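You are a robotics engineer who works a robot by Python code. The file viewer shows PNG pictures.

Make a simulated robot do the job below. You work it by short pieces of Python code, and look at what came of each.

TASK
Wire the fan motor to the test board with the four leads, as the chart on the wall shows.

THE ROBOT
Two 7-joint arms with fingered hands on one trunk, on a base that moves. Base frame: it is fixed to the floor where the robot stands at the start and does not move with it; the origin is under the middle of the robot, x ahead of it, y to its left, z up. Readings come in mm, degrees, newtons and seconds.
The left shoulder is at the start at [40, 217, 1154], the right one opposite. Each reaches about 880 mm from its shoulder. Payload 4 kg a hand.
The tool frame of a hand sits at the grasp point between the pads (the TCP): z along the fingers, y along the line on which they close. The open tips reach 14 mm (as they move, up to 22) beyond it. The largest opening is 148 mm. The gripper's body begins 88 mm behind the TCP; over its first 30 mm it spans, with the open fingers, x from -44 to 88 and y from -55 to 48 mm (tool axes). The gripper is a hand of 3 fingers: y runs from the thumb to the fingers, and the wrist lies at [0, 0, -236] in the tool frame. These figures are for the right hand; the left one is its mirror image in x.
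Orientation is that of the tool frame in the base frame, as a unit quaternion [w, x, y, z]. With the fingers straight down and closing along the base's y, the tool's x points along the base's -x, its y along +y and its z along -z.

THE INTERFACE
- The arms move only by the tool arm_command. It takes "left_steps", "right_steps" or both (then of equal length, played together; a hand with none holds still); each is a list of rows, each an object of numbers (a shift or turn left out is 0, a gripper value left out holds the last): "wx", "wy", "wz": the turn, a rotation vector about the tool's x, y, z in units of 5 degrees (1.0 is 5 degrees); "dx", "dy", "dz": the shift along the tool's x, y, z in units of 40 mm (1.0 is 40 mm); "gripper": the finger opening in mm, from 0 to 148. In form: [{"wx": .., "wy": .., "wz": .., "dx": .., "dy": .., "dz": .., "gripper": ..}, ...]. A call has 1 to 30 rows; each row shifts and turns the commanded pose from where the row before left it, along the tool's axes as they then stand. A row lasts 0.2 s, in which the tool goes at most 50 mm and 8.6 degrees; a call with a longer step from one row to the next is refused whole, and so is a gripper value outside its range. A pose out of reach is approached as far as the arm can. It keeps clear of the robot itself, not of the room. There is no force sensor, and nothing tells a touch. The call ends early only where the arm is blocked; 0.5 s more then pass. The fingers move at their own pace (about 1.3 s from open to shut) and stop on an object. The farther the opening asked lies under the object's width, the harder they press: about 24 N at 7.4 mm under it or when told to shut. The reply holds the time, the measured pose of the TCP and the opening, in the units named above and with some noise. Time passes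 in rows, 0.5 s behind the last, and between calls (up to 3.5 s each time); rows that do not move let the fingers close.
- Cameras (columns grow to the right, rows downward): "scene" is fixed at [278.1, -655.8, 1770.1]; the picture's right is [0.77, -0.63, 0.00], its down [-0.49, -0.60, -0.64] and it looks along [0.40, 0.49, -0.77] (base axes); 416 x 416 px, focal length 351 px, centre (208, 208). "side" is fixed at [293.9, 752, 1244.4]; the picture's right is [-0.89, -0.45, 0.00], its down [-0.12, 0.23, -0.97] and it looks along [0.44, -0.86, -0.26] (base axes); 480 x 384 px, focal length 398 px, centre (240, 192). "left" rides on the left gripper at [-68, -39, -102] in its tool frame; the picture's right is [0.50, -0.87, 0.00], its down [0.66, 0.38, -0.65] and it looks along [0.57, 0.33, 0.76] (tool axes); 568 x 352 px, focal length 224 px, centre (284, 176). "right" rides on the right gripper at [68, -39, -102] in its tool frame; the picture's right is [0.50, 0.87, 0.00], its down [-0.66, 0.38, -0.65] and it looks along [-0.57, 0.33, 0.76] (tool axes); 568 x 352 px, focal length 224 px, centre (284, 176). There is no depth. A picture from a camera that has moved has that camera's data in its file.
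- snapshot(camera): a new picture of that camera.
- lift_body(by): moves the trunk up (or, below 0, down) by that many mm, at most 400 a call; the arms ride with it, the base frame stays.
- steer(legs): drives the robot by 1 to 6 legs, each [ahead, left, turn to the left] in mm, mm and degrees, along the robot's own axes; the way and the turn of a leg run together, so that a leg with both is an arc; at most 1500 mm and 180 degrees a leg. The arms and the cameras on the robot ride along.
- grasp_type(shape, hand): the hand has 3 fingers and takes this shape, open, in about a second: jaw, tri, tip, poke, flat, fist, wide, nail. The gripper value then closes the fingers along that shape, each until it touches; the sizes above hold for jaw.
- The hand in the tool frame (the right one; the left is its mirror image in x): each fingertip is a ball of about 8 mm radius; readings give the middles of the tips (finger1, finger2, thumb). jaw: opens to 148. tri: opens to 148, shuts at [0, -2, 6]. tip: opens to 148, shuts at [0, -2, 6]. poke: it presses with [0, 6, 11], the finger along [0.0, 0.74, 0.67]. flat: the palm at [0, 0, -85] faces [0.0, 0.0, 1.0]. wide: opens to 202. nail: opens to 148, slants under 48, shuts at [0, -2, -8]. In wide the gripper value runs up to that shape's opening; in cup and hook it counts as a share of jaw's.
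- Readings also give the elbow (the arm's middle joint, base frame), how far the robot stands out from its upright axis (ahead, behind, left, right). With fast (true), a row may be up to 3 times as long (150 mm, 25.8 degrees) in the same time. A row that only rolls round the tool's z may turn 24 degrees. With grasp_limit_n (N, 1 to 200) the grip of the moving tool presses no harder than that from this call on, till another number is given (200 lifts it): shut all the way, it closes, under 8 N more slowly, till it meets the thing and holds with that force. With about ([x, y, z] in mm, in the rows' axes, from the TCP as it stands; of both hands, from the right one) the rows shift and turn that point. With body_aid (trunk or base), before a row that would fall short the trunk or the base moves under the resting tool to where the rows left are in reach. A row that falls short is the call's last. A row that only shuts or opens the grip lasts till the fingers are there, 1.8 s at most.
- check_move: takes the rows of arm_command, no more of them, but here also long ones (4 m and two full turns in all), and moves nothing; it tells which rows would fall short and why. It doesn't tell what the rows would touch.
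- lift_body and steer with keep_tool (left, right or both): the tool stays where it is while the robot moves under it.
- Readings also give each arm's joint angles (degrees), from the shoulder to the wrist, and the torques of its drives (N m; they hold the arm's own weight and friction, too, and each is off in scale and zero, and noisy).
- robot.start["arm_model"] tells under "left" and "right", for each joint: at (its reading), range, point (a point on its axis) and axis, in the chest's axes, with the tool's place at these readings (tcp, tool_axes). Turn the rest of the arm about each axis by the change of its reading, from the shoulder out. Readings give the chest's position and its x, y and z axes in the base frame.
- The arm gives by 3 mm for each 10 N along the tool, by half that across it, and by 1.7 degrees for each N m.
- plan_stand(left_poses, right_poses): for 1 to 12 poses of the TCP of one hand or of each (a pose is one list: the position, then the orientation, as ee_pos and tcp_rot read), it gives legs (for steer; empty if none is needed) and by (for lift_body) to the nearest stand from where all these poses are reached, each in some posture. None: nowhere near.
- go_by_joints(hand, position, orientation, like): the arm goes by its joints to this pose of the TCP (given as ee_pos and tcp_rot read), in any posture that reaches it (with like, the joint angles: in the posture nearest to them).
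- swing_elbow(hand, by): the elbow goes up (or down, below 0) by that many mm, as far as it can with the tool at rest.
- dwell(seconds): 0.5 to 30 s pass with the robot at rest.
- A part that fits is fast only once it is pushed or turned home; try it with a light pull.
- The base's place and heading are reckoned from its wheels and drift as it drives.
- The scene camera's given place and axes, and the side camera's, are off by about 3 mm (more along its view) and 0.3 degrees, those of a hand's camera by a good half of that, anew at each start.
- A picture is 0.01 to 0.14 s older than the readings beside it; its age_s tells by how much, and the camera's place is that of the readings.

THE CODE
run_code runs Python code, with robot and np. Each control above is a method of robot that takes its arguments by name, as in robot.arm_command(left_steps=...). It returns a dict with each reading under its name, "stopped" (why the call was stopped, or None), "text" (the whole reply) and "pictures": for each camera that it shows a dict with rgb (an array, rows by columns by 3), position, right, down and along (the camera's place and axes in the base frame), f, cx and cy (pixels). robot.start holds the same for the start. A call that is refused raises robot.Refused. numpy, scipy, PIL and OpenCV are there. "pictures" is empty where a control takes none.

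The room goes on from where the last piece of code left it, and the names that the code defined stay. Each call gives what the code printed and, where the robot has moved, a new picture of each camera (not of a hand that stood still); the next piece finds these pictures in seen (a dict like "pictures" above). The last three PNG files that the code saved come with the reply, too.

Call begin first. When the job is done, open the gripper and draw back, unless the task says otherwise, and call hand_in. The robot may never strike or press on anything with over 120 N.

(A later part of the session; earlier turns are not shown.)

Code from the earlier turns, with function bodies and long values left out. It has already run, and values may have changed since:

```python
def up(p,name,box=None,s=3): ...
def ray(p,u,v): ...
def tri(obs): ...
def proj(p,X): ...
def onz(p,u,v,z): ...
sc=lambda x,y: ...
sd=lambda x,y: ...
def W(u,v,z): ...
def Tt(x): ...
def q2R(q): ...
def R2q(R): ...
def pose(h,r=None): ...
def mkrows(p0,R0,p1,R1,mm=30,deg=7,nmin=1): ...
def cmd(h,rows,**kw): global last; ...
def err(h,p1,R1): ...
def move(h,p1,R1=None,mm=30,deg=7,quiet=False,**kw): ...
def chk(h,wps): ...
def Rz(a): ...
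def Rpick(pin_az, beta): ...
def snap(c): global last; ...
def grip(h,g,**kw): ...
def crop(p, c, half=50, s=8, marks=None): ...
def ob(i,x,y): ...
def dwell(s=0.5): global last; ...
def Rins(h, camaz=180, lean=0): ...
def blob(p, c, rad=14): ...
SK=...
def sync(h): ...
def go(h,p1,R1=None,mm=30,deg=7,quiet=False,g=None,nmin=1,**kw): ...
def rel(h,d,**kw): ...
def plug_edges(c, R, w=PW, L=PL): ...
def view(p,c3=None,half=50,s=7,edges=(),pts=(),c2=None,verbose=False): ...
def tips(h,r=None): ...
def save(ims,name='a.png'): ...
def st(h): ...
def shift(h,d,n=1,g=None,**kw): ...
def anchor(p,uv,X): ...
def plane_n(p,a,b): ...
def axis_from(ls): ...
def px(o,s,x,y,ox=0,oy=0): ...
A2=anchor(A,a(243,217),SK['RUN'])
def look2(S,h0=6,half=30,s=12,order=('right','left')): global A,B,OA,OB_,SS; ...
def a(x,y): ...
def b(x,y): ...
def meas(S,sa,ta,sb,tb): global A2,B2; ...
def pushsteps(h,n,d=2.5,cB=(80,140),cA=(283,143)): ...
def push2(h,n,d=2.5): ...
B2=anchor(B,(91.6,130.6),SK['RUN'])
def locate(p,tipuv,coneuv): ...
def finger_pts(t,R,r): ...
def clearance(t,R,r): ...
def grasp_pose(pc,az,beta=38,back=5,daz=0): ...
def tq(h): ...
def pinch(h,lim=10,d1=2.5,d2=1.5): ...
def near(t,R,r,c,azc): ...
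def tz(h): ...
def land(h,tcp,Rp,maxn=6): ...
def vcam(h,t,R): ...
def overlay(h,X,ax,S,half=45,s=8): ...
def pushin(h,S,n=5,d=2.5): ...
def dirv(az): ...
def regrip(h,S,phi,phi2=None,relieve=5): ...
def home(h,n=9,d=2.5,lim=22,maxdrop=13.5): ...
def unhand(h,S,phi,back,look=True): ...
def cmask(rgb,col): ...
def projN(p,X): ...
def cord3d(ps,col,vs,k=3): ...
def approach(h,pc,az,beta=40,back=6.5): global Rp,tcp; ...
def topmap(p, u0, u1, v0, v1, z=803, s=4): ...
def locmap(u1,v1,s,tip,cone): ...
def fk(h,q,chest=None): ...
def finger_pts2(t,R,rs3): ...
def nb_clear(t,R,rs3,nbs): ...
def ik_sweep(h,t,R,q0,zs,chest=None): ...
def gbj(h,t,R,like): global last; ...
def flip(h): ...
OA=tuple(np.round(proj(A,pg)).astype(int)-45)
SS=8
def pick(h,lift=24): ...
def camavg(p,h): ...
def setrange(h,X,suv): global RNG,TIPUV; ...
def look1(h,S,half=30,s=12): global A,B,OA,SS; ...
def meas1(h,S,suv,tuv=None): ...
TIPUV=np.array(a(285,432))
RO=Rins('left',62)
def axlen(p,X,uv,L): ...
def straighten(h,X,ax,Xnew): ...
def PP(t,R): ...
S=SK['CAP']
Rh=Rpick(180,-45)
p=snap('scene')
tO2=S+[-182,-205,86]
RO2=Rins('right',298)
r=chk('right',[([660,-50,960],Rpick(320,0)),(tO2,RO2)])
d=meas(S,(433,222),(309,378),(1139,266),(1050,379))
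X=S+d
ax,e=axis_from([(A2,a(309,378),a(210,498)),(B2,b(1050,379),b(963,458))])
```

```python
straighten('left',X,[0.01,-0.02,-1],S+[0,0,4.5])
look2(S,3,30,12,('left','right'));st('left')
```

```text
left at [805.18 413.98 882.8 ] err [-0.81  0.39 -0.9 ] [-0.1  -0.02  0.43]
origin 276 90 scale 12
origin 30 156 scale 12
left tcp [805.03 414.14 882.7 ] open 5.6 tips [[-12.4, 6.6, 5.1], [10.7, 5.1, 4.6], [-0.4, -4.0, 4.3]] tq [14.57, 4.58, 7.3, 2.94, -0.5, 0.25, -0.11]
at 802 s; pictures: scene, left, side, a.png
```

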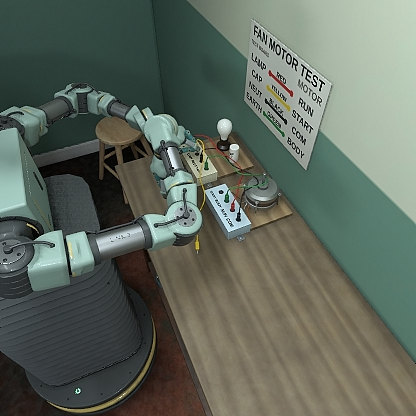

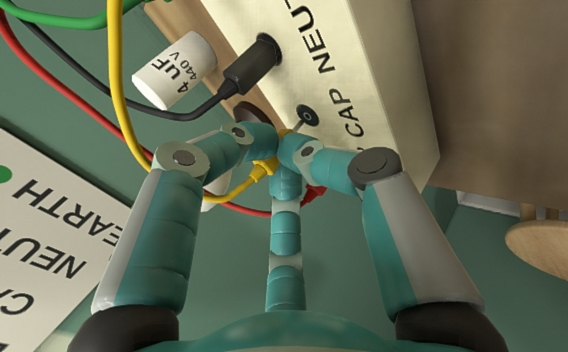

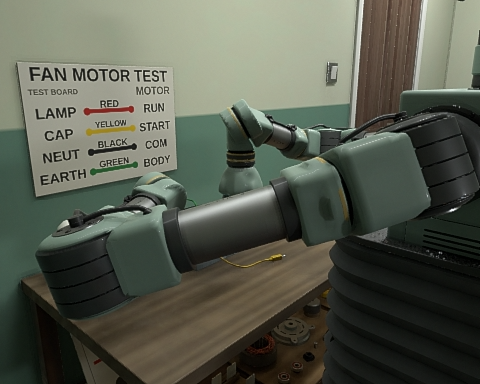

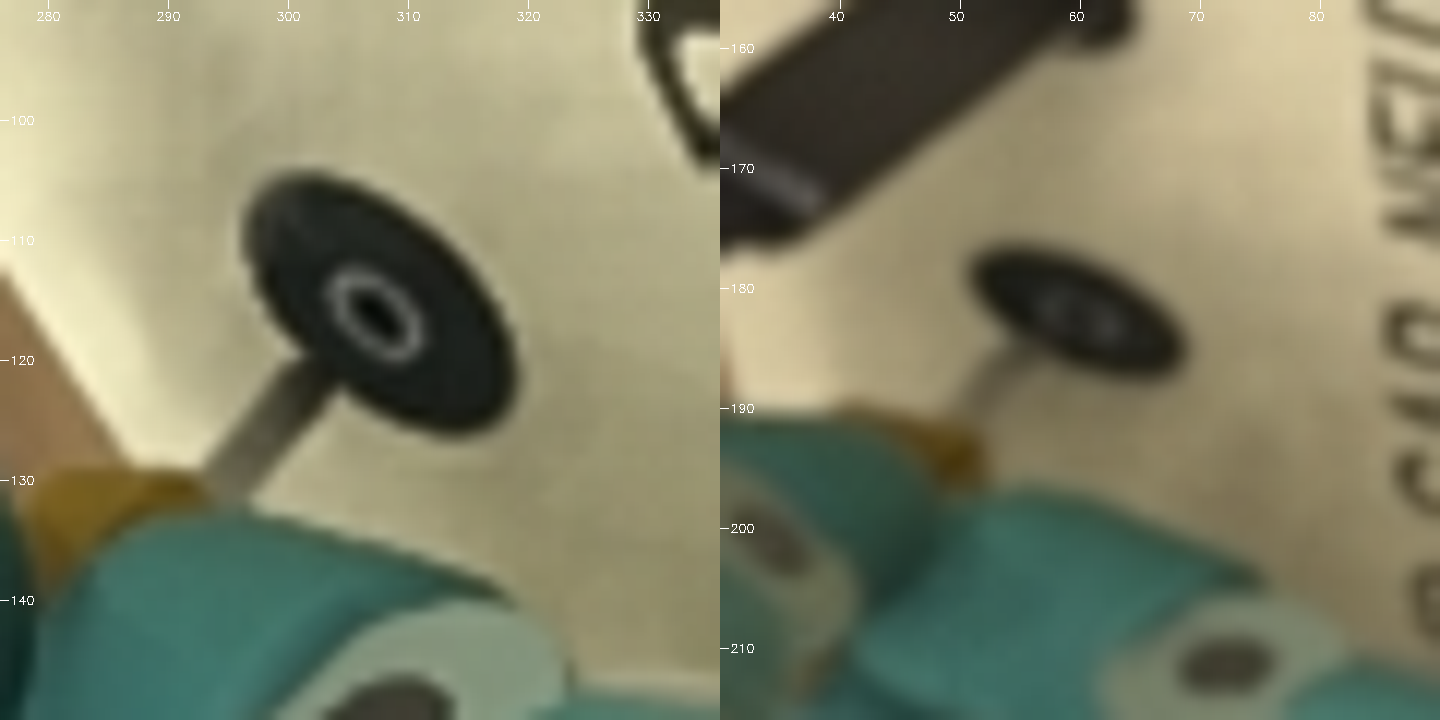

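```python
d1=meas1('left',S,(375,314))
tp=(TIPUV-OA)*SS
d2=meas(S,(375,314),tuple(tp),(1079,314),(1036,349))
d=(d1+d2)/2;print(d)
if np.hypot(*d[:2])<2.5:
    shift('left',[-d[0],-d[1],-1],1); shift('left',[0,0,-d[2]-1.5],3)
    look1('left',S);st('left')
```

```text
tip-socket [ 0.23 -0.35  4.79] tip pixel in crop [320.12 366.84]
tip-socket [-0.05 -0.49  5.16] [0.2, 0.2]
[ 0.09 -0.42  4.97]
left tcp [804.92 415.25 882.8 ] open 5.6 tips [[-12.4, 6.6, 5.1], [10.7, 5.1, 4.6], [-0.4, -4.0, 4.3]] tq [14.23, 4.77, 7.3, 2.4, -0.61, 0.37, -0.1]
left tcp [804.26 414.65 875.6 ] open 5.6 tips [[-12.4, 6.6, 5.1], [10.7, 5.1, 4.6], [-0.4, -4.0, 4.3]] tq [13.0, 3.84, 6.87, 2.68, -0.46, 0.34, -0.05]
origin 273 92 scale 12
origin 26 159 scale 12
left tcp [804.24 414.74 875.5 ] open 5.6 tips [[-12.4, 6.6, 5.1], [10.7, 5.1, 4.6], [-0.4, -4.0, 4.3]] tq [13.33, 4.8, 6.72, 2.75, -0.42, 0.18, -0.04]
at 804 s; pictures: scene, left, side, a.png
```

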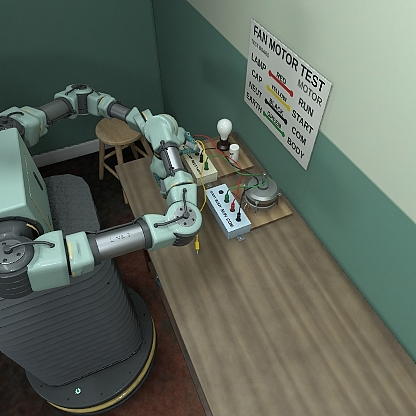

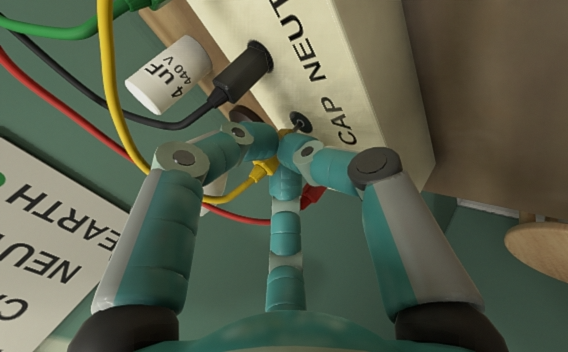

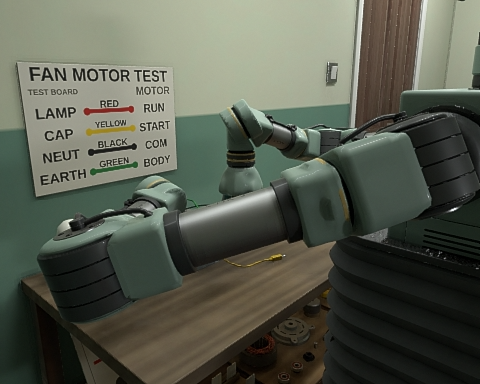

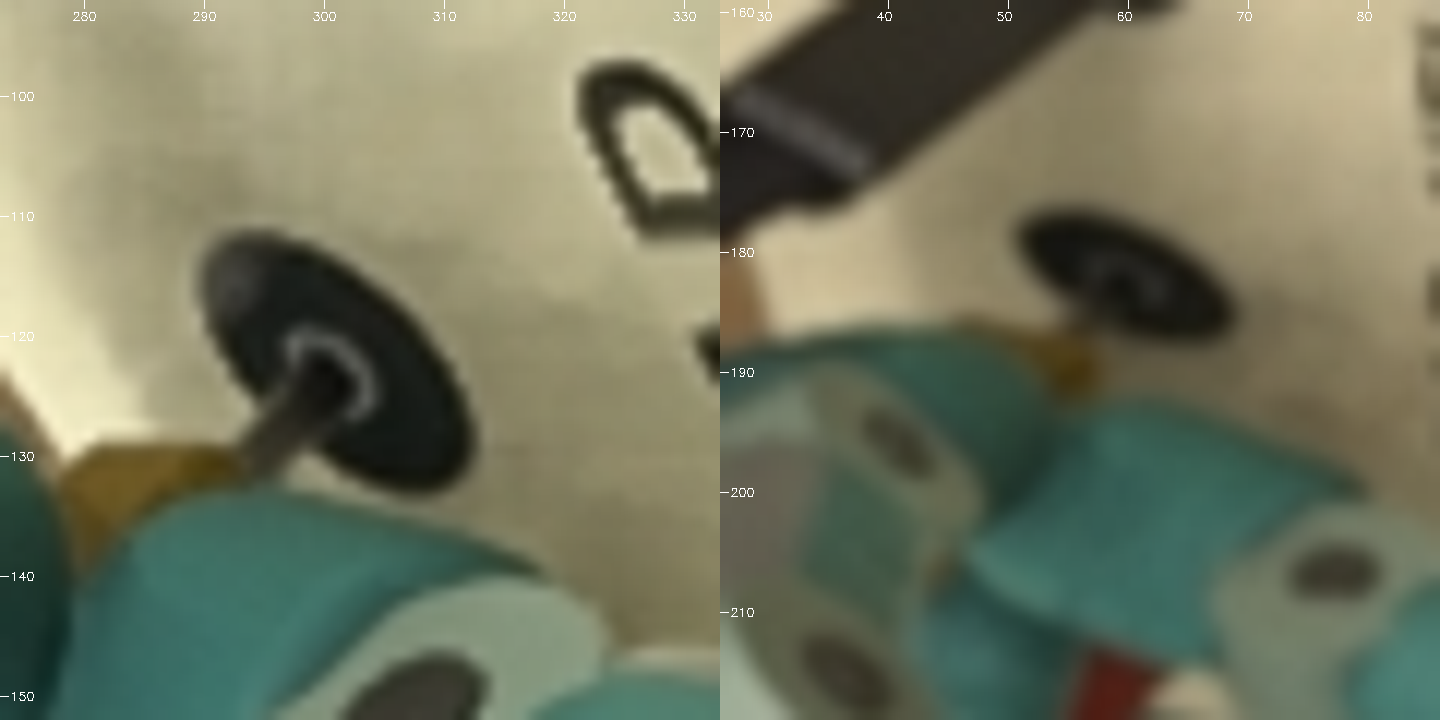

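```python
pushin('left',S,5);st('left')
```

```text
left tcp [804.79 415.01 875.  ] open 5.7 tips [[-12.4, 6.6, 5.1], [10.7, 5.1, 4.6], [-0.4, -4.0, 4.3]] tq [12.41, 4.16, 6.36, 2.27, -0.26, 0.31, -0.11]
left tcp [804.95 415.16 871.7 ] open 5.8 tips [[-12.4, 6.6, 5.1], [10.7, 5.1, 4.6], [-0.2, -3.1, 3.8]] tq [12.47, 3.94, 5.83, 1.91, -0.28, 0.28, -0.14]
origin 244 105 scale 6
origin 9 155 scale 6
left tcp [804.51 414.51 870.8 ] open 5.8 tips [[-12.4, 6.6, 5.1], [10.7, 5.1, 4.6], [-0.2, -3.1, 3.8]] tq [11.42, 3.75, 5.3, 1.99, 0.02, 0.25, -0.08]
left tcp [805.07 415.09 869.4 ] open 5.8 tips [[-12.4, 6.8, 5.4], [10.7, 5.1, 4.6], [-0.2, -3.1, 3.8]] tq [10.19, 4.83, 4.33, 1.84, 0.19, 0.26, -0.08]
origin 244 105 scale 6
origin 8 155 scale 6
left tcp [804.19 415.25 867.6 ] open 5.9 tips [[-12.4, 6.8, 5.4], [10.4, 7.4, 5.4], [0.0, -2.9, 3.4]] tq [9.26, 4.74, 3.71, 2.24, 0.63, 0.15, -0.06]
origin 244 105 scale 6
origin 8 155 scale 6
left tcp [804.19 415.25 867.6 ] open 5.9 tips [[-12.4, 6.8, 5.4], [10.4, 7.4, 5.4], [0.0, -2.9, 3.4]] tq [9.26, 4.74, 3.71, 2.24, 0.63, 0.15, -0.06]
at 808 s; pictures: scene, left, side, a.png
```

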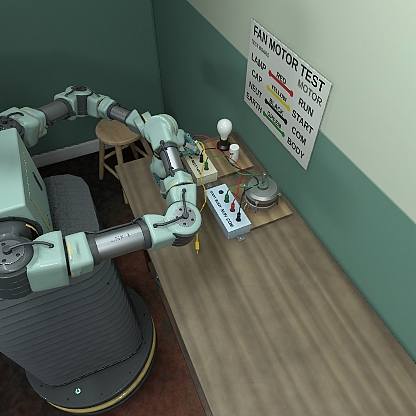

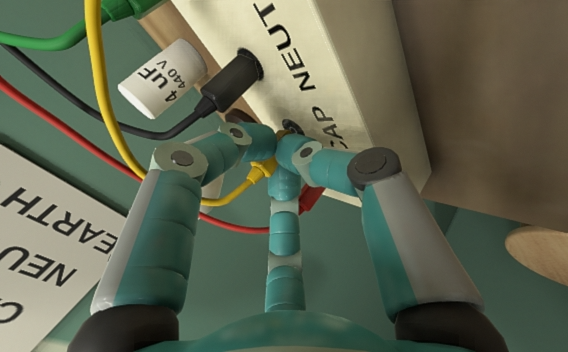

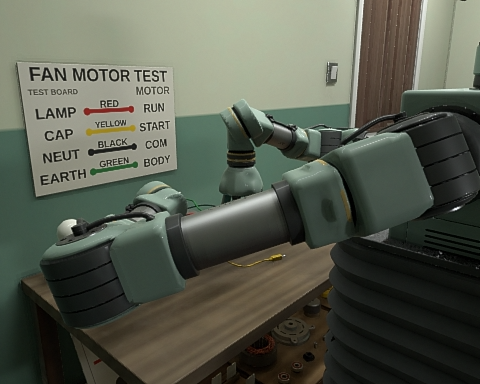

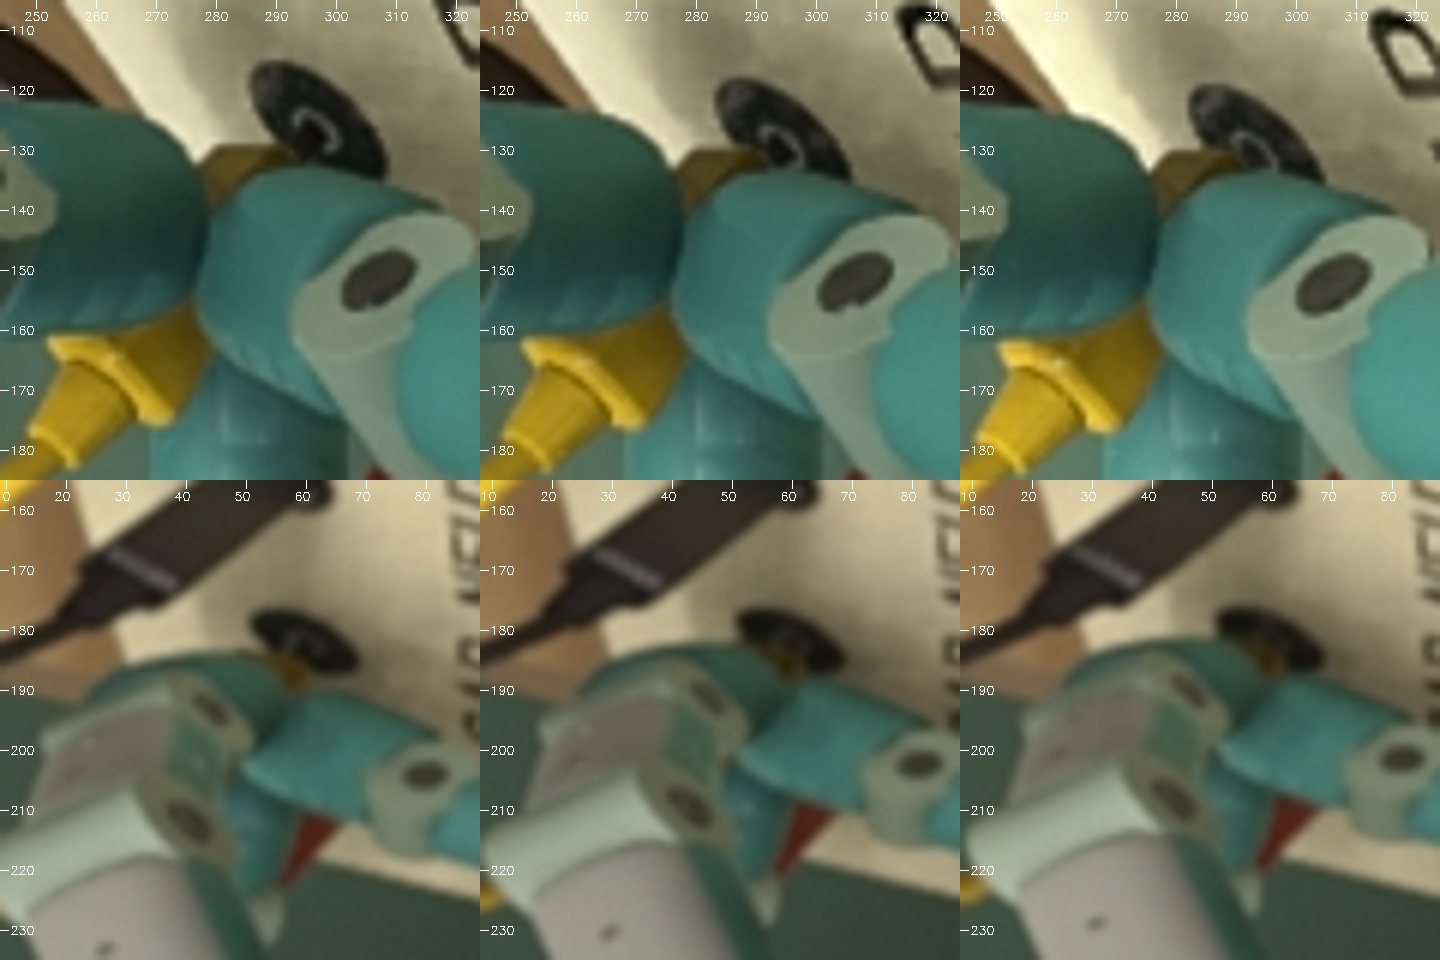

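```python
regrip('left',S,180)
```

```text
left tcp [803.67 414.89 870.  ] open 5.9 tips [[-12.4, 6.8, 5.4], [10.6, 6.3, 5.3], [0.1, -3.3, 3.5]] tq [12.64, 3.64, 5.98, 2.45, -0.22, 0.19, -0.04]
left open 13.9 [[-13.7, 8.2, 6.6], [13.2, 8.4, 5.9], [0.3, -13.7, 5.9]]
left tcp [802.52 417.48 876.8 ] open 14.2 tips [[-13.7, 8.2, 6.6], [13.2, 8.4, 5.9], [0.3, -15.1, 6.3]] tq [15.05, 5.04, 7.78, 2.68, -0.54, 0.19, -0.16]
left open 29.5 [[-20.0, 11.8, 5.8], [20.5, 11.8, 6.1], [0.4, -22.7, 6.5]]
left at [811.72 413.67 888.5 ] err [ 1.08  1.13 -0.7 ] [ 0.16 -0.15  0.15]
left at [816.16 415.98 880.3 ] err [-1.36 -1.18  1.5 ] [-0.18  0.14 -0.15]
left at [814.46 413.93 878.7 ] err [ 0.34  0.87 -1.9 ] [0.32 0.05 0.26]
origin 239 100 scale 8
at 816 s; pictures: scene, left, side, b.png, a.png
```

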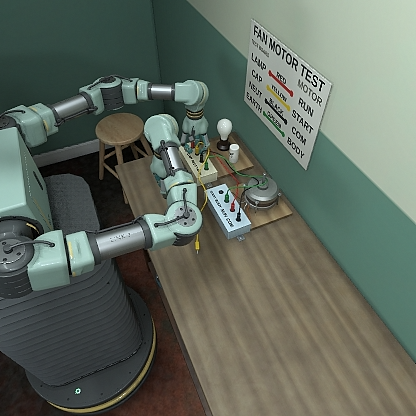

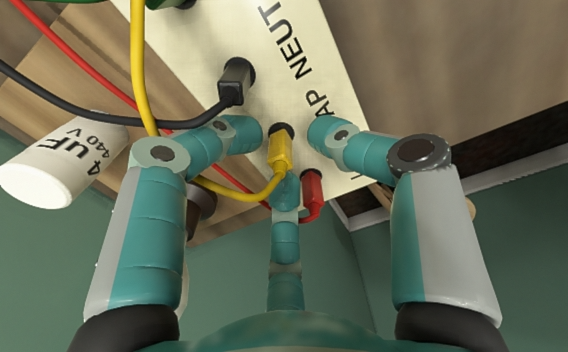

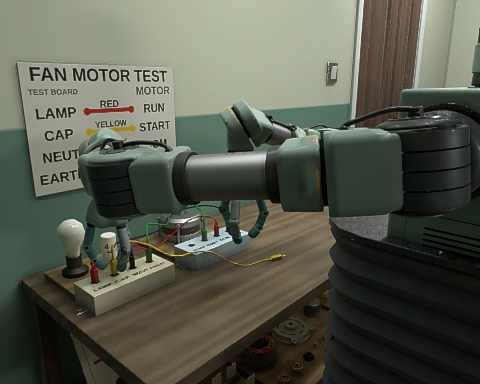

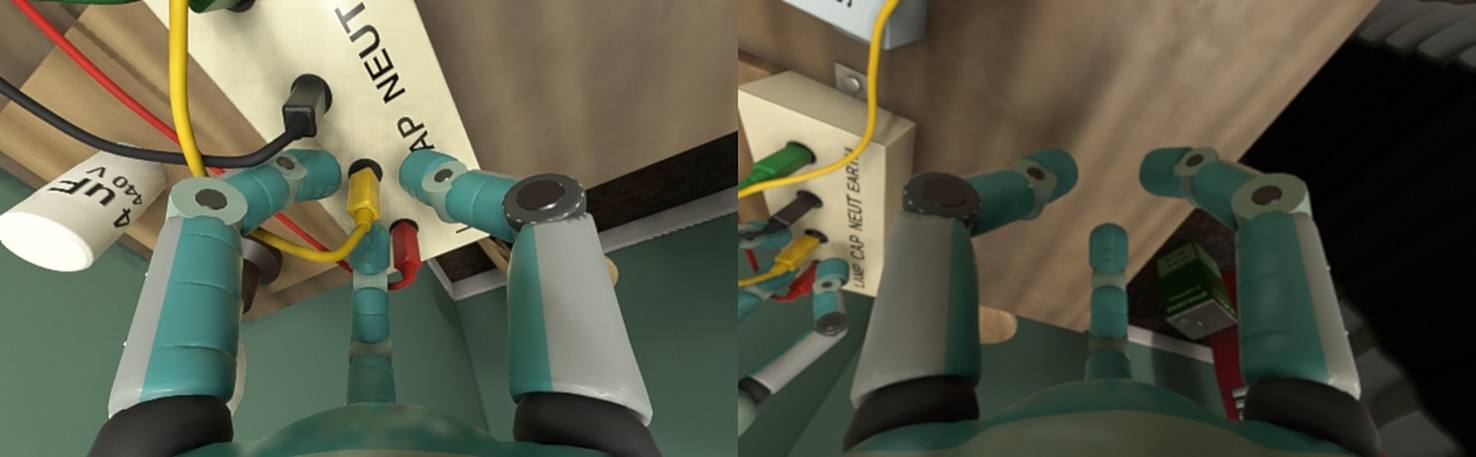

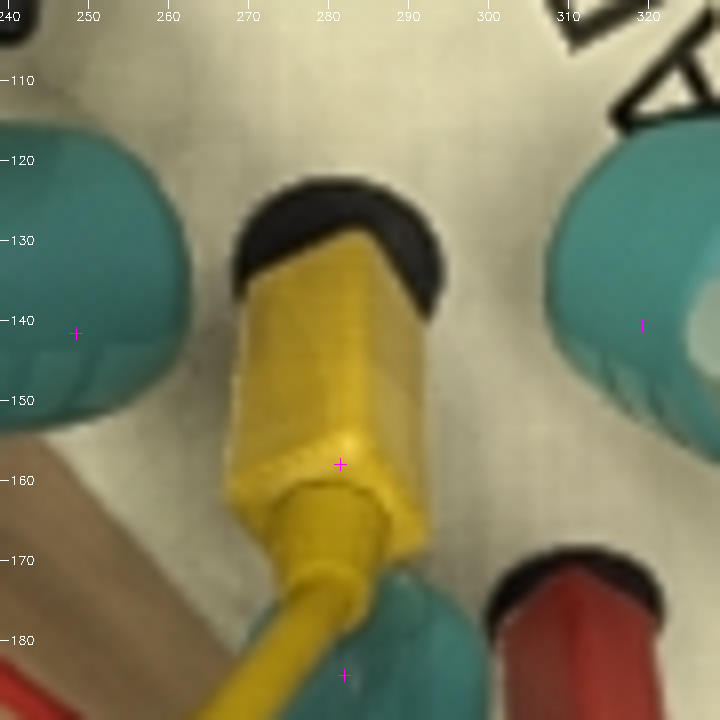

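```python
shift('left',[0,0,-1],1)
back=home('left',11,maxdrop=14);print(back)
```

```text
left tcp [814.1  413.72 876.8 ] open 30.0 tips [[-19.1, 12.1, 6.3], [20.2, 12.8, 5.8], [0.4, -22.7, 6.5]] tq [17.63, 0.96, 5.22, 2.15, 0.07, 0.15, -0.01]
left tcp [813.23 413.48 874.4 ] open 6.0 tips [[-10.1, 4.0, 3.9], [11.7, 5.1, 5.3], [0.0, -4.9, 3.9]] tq [22.11, 1.49, 7.5, 2.21, 0.14, 0.36, -0.12]
travel,torque drop [(0.3, 4.5), (0.6, 6.4), (-1.0, 8.1), (0.1, 9.3), (1.4, 11.2), (5.1, 9.0), (5.3, 11.4), (5.6, 14.0)]
left tcp [814.29 413.78 868.8 ] open 6.7 tips [[-10.3, 4.1, 4.0], [11.5, 3.8, 4.2], [0.0, -4.9, 3.9]] tq [8.1, -1.08, 1.32, 1.67, -0.14, 1.27, -0.17]
14.4
at 825 s; pictures: scene, left, side, a.png
```

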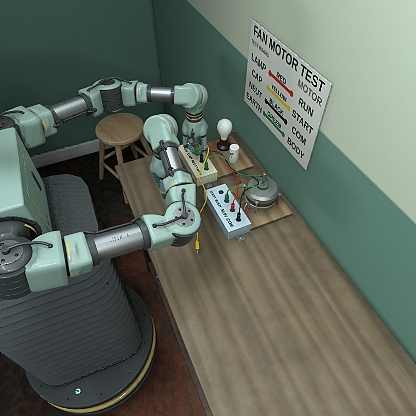

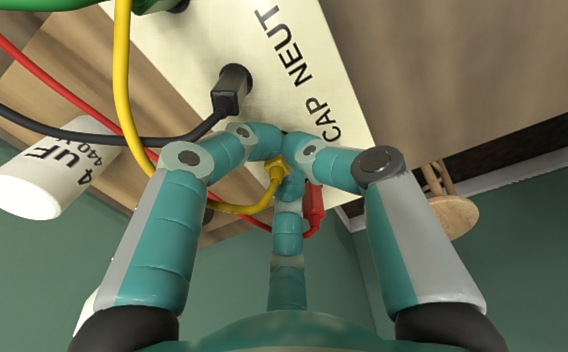

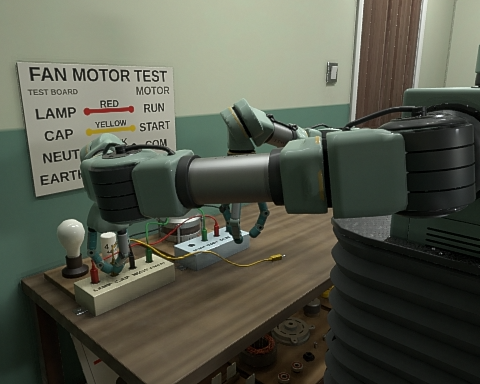

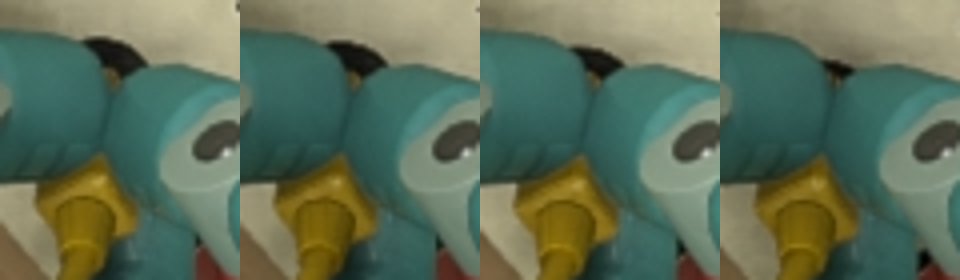

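```python
unhand('left',S,180,back-1)
```

```text
left tcp [812.97 414.02 870.  ] open 6.4 tips [[-10.5, 4.1, 5.3], [11.4, 5.0, 3.1], [0.0, -4.9, 3.9]] tq [19.89, 0.12, 6.29, 2.49, 0.25, 0.73, -0.11]
left open 35.1 [[-24.9, 14.7, 6.4], [23.4, 13.7, 6.5], [-0.2, -24.0, 5.6]]
left tcp [813.8  414.05 877.3 ] open 31.9 tips [[-20.6, 12.6, 6.6], [20.0, 11.8, 5.9], [-0.2, -24.0, 5.6]] tq [20.68, 1.21, 6.78, 1.59, -0.14, 0.22, -0.18]
left at [811.67 413.86 891.6 ] err [ 1.13  0.94 -1.8 ] [-0.14  0.22 -0.12]
left at [800.28 414.75 885.1 ] err [-1.48  0.05  0.7 ] [-0.15 -0.29 -0.31]
origin 247 83 scale 8
origin 9 146 scale 8
at 833 s; pictures: scene, left, side, a.png
```

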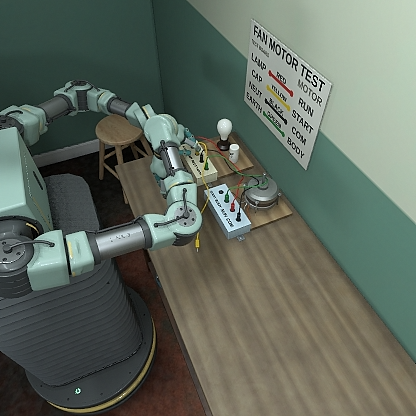

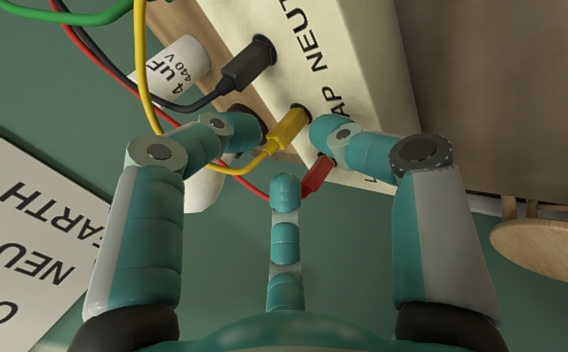

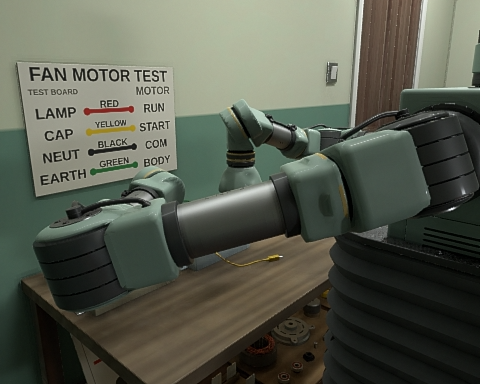

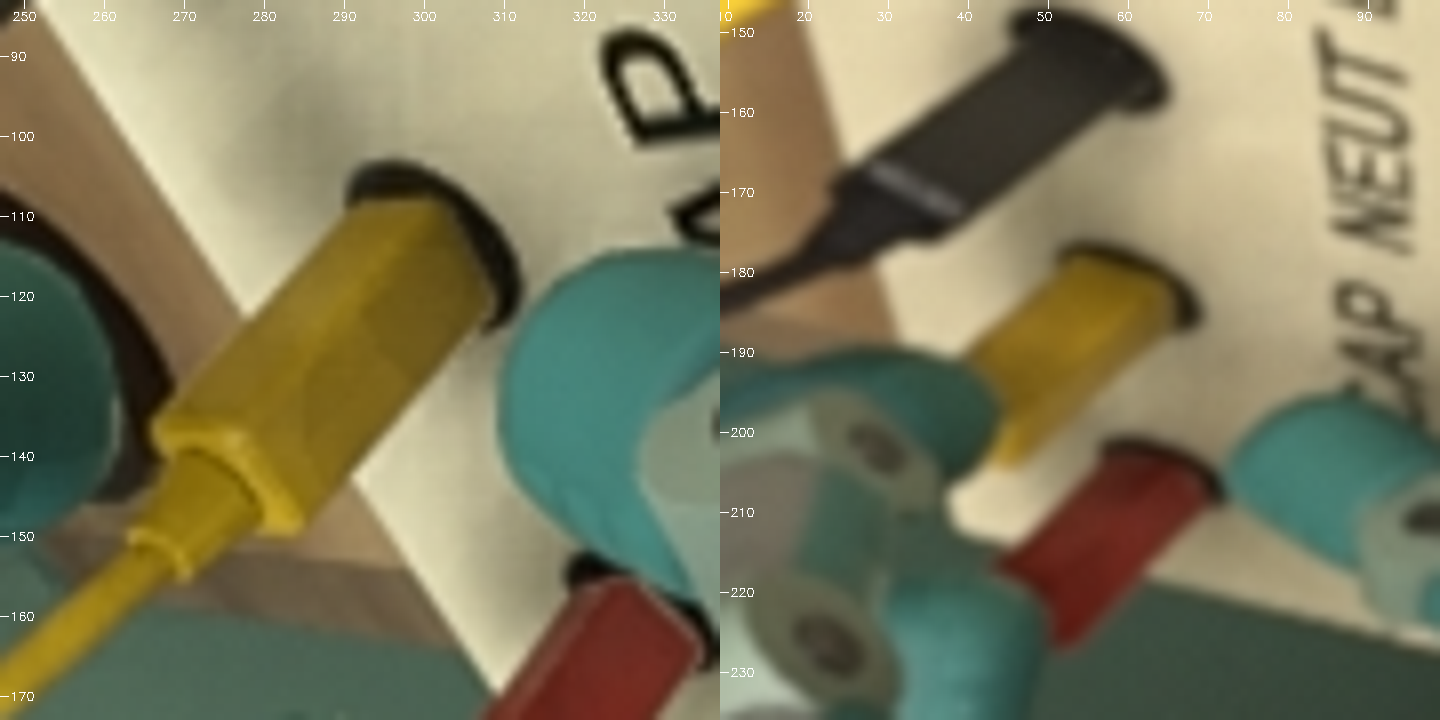

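```python
t,R=pose('left')
move('left',t+dirv(180)*35+[0,0,12],R,mm=8)
move('left',t+dirv(180)*85+[0,15,45],R,mm=10)
move('right',[650,50,940],Rpick(300,0),mm=15,deg=8);dwell()
p=snap('scene');up(p['rgb'],'b.png',(140,110,300,300),5)
A=snap('right');save([topmap(A,580,780,-20,200,805,4)])
```

```text
left at [764.63 415.35 897.4 ] err [ 0.43 -0.56 -0.6 ] [0. 0. 0.]
left at [716.19 431.21 930.6 ] err [-1.13 -1.42 -0.8 ] [0. 0. 0.]
right at [647.47  50.11 940.3 ] err [ 2.53 -0.11 -0.3 ] [-0.22  0.53 -0.14]
at 839 s; pictures: scene, right, left, side, b.png, a.png
```

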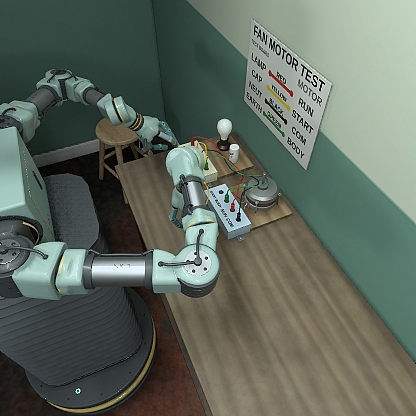

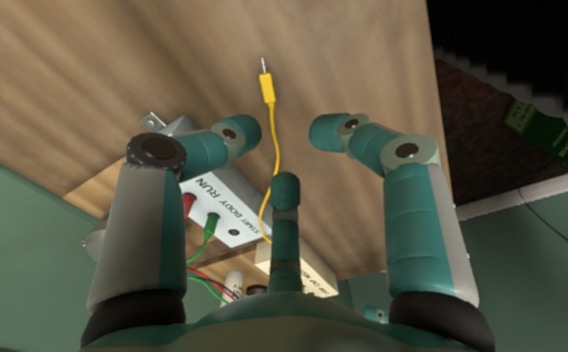

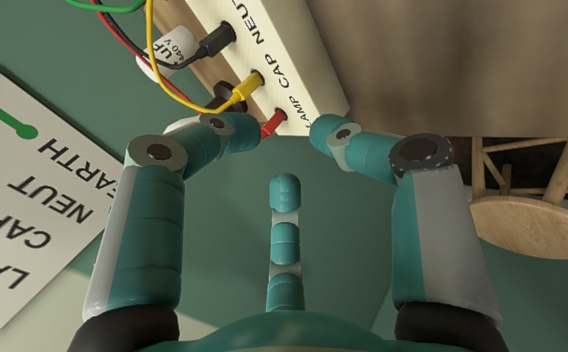

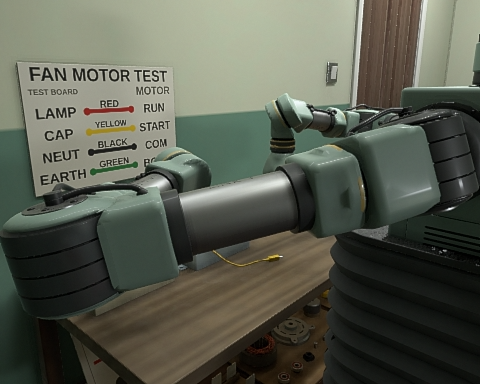

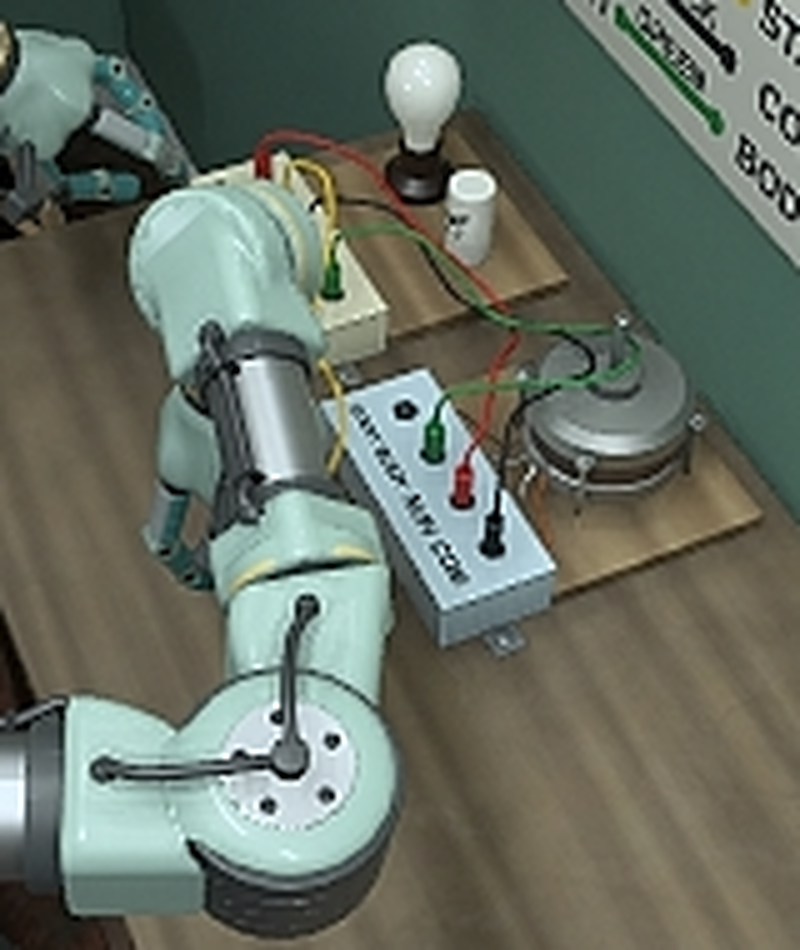

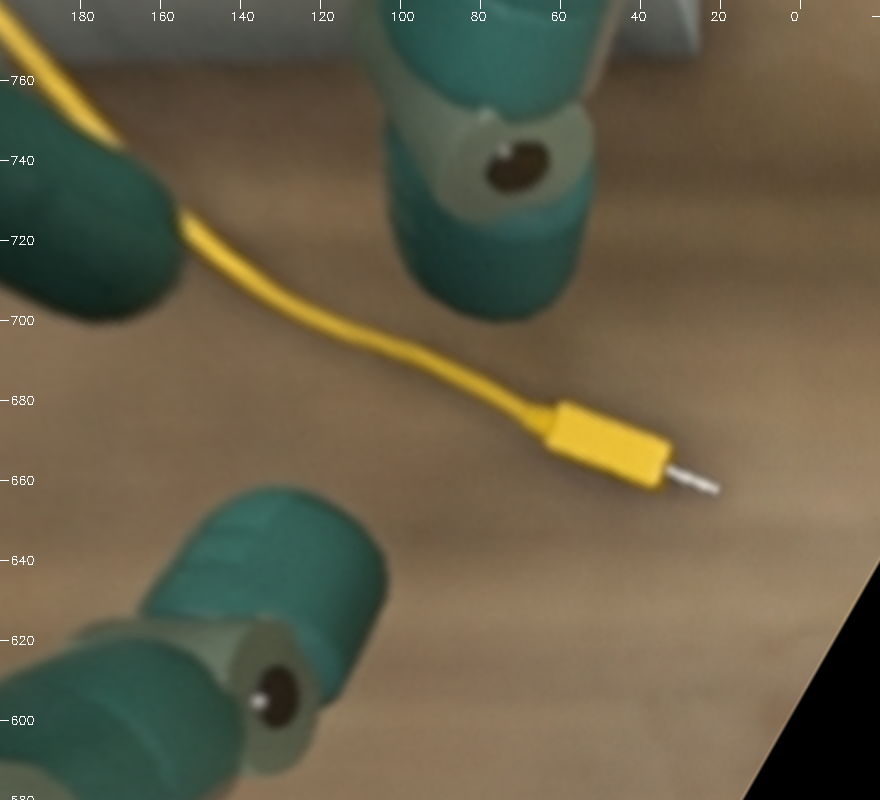

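```python
pc,az=locmap(780,200,4,(720,491),(520,413));az%=360
move('left',[670,380,945],Rpick(178,0),mm=15,deg=8)
last=robot.steer(legs=[[0,110,0]]);print(last['stopped'],last['robot x, y, heading'])
S=SK['START'];tO=S+[-175,201,82]
move('left',[650,450,940],Rpick(90,0),mm=15,deg=8)
move('left',tO,RO,mm=15,deg=8)
tcp,Rp=grasp_pose(pc,az,39,6.5,0);print(clearance(tcp,Rp,20))
r=chk('right',[(np.array([pc[0],pc[1],885]),Rpick(az,5)),(tcp+[0,0,50],Rp),(tcp+[0,0,-8],Rp),(tcp+[0,0,60],Rp),([700,80,950],Rpick(225,0)),([760,150,970],Rpick(190,-40)),(S+[-12,0,50],Rpick(182,-45)),(S+[-12,0,15],Rpick(182,-45)),(S+[0,0,33],Rpick(182,0)),(S+[0,0,5],Rpick(182,0))])
```

```text
centre [668.09  47.79 805.  ] az -111.3 len 53.7
left at [668.45 378.2  943.6 ] err [1.55 1.8  1.4 ] [-0.02  0.16 -0.18]
None [247.9, 186.6, -16.3]
left at [651.99 449.01 940.2 ] err [-1.99  0.99 -0.2 ] [-0.13  0.1   0.21]
left at [642.94 396.79 923.4 ] err [ 1.66 -1.79  1.6 ] [ 0.05 -0.32 -0.19]
(np.float64(26.7), 1, np.float64(2.4), 0)
every row is in reach
right fingertips at the last pose, as now bent (base frame): [[857.0, -20.0, 842.0], [847.0, -61.0, 842.0], [817.0, -32.0, 842.0]]
at 849 s; pictures: scene, right, left, side
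```

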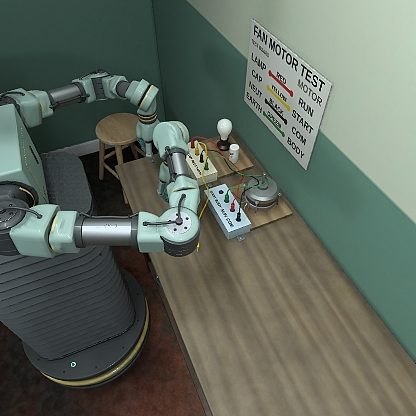

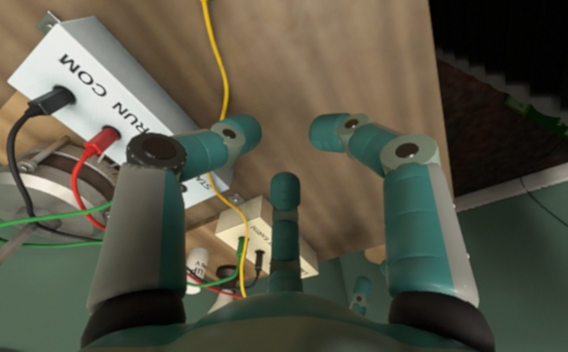

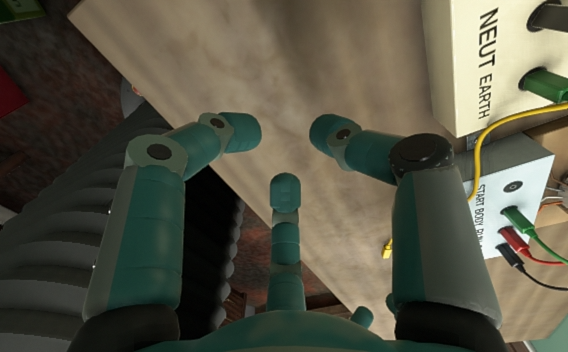

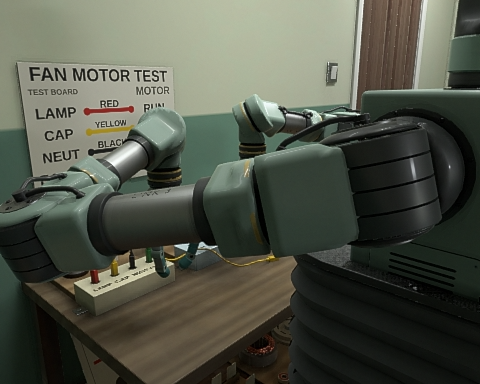

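```python
move('right',[pc[0],pc[1],885],Rpick(az,5),mm=15,deg=8);grip('right',45);dwell()
A=snap('right');print(last['right_joint angles'])
save([topmap(A,pc[0]-60,pc[0]+60,pc[1]-60,pc[1]+60,805,6)]);U1,V1=pc[0]+60,pc[1]+60
```

```text
right at [666.52  49.33 885.5 ] err [ 1.57 -1.53 -0.5 ] [ 0.17 -0.36 -0.06]
right open 44.2 [[26.5, 14.8, 6.3], [-26.9, 14.8, 5.3], [0.5, -30.4, 5.9]]
[83.4, 38.0, -87.6, 104.1, 123.2, -116.4, 35.6]
at 853 s; pictures: scene, right, side, a.png
```

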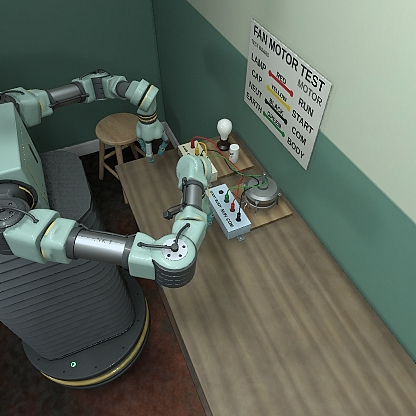

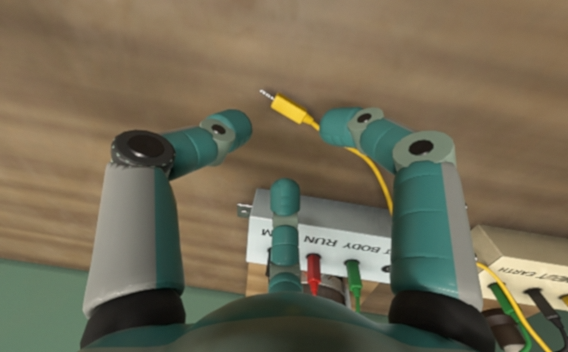

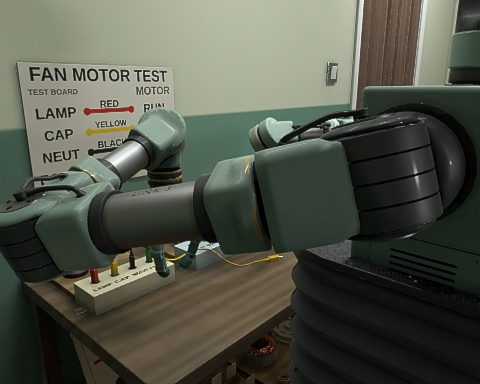

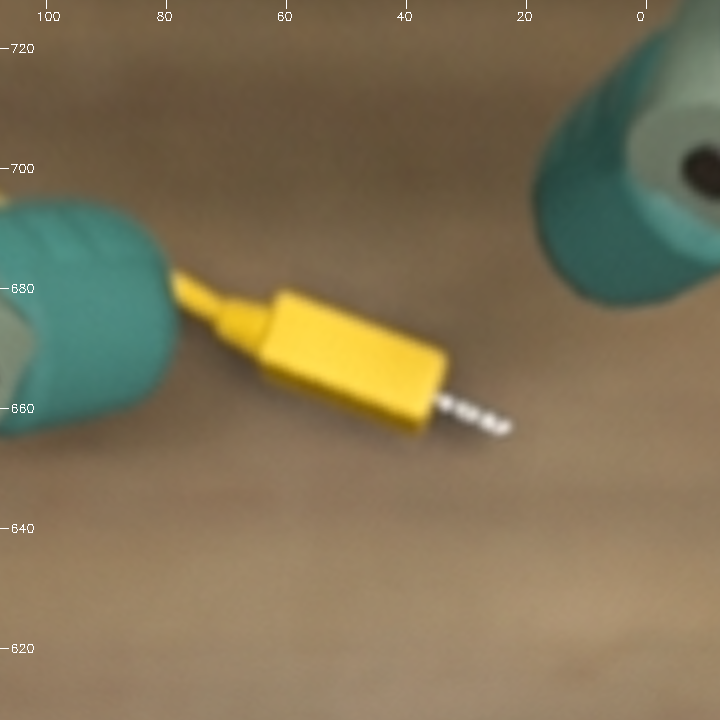

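```python
pc,az=locmap(U1,V1,6,(513,431),(214,314))
im=approach('right',pc,az,39);save([im])
```

```text
centre [667.1   50.01 805.  ] az -111.4 len 53.5
box clearance (np.float64(27.7), 1, np.float64(2.4), 0)
right open 26.5 [[18.4, 11.0, 5.3], [-18.7, 10.8, 6.0], [-0.4, -20.9, 6.2]]
right at [670.64  53.84 867.  ] err [-2.22 -0.46 -0.05] [0.03 0.29 0.17]
right at [666.29  52.69 829.8 ] err [2.13 0.68 1.15] [-0.08  0.22  0.32]
origin 224 90 scale 4
at 859 s; pictures: scene, right, side, a.png
```

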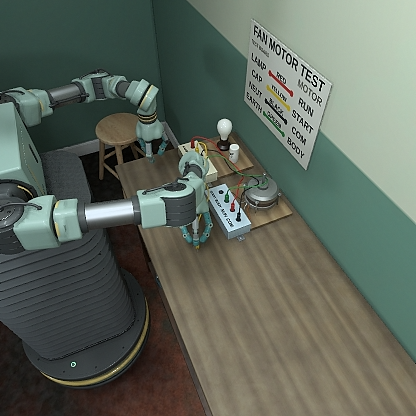

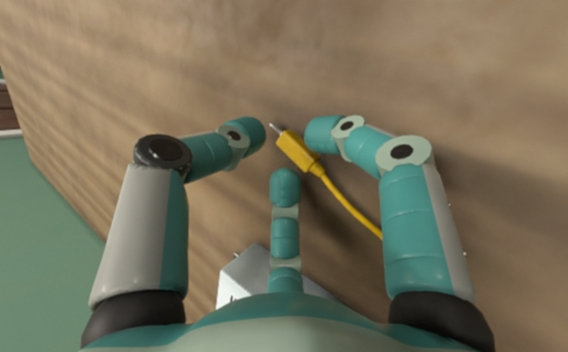

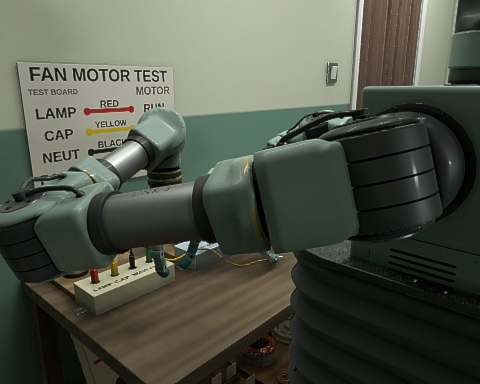

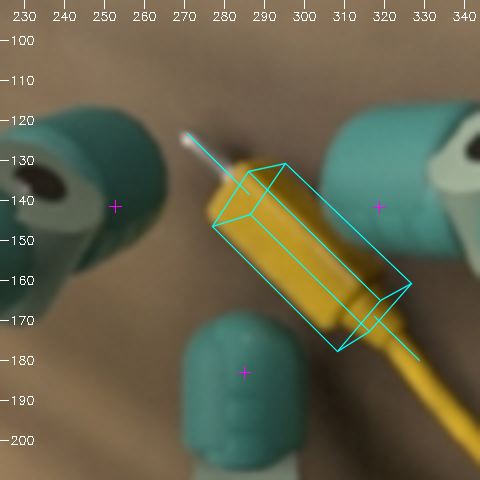

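```python
pick('right')
```

```text
right at [667.87  51.17 825.5 ] err [ 0.55  2.2  -1.55] [ 0.27 -0.6  -0.3 ]
15.93
right tcp [668.65  53.16 824.3 ] open 27.2 tips [[18.4, 11.0, 5.3], [-18.7, 10.8, 6.0], [-0.4, -20.9, 6.2]] tq [15.9, -0.7, 7.13, 0.49, -0.07, -0.21, -0.14]
right tcp [669.03  53.27 821.9 ] open 27.2 tips [[18.4, 11.0, 5.3], [-18.7, 10.8, 6.0], [-0.4, -20.9, 6.2]] tq [15.62, -0.71, 7.1, 0.49, -0.1, -0.2, -0.16]
right tcp [668.74  53.19 820.8 ] open 27.5 tips [[17.8, 10.6, 6.1], [-17.0, 9.8, 5.5], [-0.4, -20.9, 6.2]] tq [14.74, -0.64, 6.79, 0.55, -0.03, -0.01, -0.14]
right tcp [669.47  52.46 819.8 ] open 26.5 tips [[17.8, 8.9, 6.0], [-18.1, 9.2, 5.2], [-0.6, -22.3, 6.3]] tq [14.1, -0.68, 6.2, 0.42, -0.24, -0.05, -0.12]
contact
   tips z [809.62 809.85 829.05] sep 35.9
origin 224 90 scale 4
right tcp [669.31  53.04 816.6 ] open 7.9 tips [[12.0, 5.8, 6.3], [-12.4, 5.8, 5.1], [0.6, -9.4, 6.5]] tq [15.83, -0.22, 6.81, 0.64, -0.17, -0.19, -0.1]
   tips z [808.11 808.92 817.53] sep 24.4
right tcp [668.52  53.23 816.3 ] open 8.0 tips [[11.8, 4.7, 6.3], [-13.0, 5.8, 4.9], [0.3, -10.4, 6.0]] tq [13.11, -0.66, 6.1, 0.66, -0.25, 0.24, -0.16]
   tips z [808.49 808.78 818.24] sep 24.9
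right tcp [668.69  53.38 816.  ] open 8.2 tips [[11.8, 4.7, 6.3], [-13.0, 5.8, 4.9], [0.3, -10.4, 6.0]] tq [12.04, -0.57, 5.59, 0.55, -0.39, 0.48, -0.18]
   tips z [808.19 808.49 817.99] sep 24.9
right tcp [668.95  54.29 815.5 ] open 10.7 tips [[11.1, 4.1, 4.9], [-11.6, 4.8, 4.5], [0.1, -10.7, 5.4]] tq [12.7, -0.52, 5.95, 0.69, -0.27, 0.54, -0.13]
   tips z [809.14 808.94 818.17] sep 22.7
origin 224 90 scale 4
right tcp [669.24  52.92 825.3 ] open 8.2 tips [[10.7, 6.0, 4.6], [-11.6, 4.8, 4.5], [-0.3, -4.6, 4.4]] tq [16.19, -0.15, 7.11, 0.63, 0.07, -0.3, -0.1]
right tcp [669.01  52.64 834.6 ] open 7.0 tips [[10.7, 6.0, 4.6], [-11.7, 6.2, 4.5], [-0.3, -4.6, 4.4]] tq [16.72, -0.47, 6.76, 0.66, 0.08, -0.29, -0.08]
right tcp [669.05  52.86 834.8 ] open 7.7 tips [[10.7, 6.0, 4.6], [-11.7, 6.2, 4.5], [-0.2, -6.3, 4.3]] tq [16.09, -0.26, 6.92, 0.66, 0.03, -0.26, -0.1]
   tips z [827.51 827.31 835.47] sep 22.4
origin 224 90 scale 4
at 871 s; pictures: scene, right, side, a.png
```

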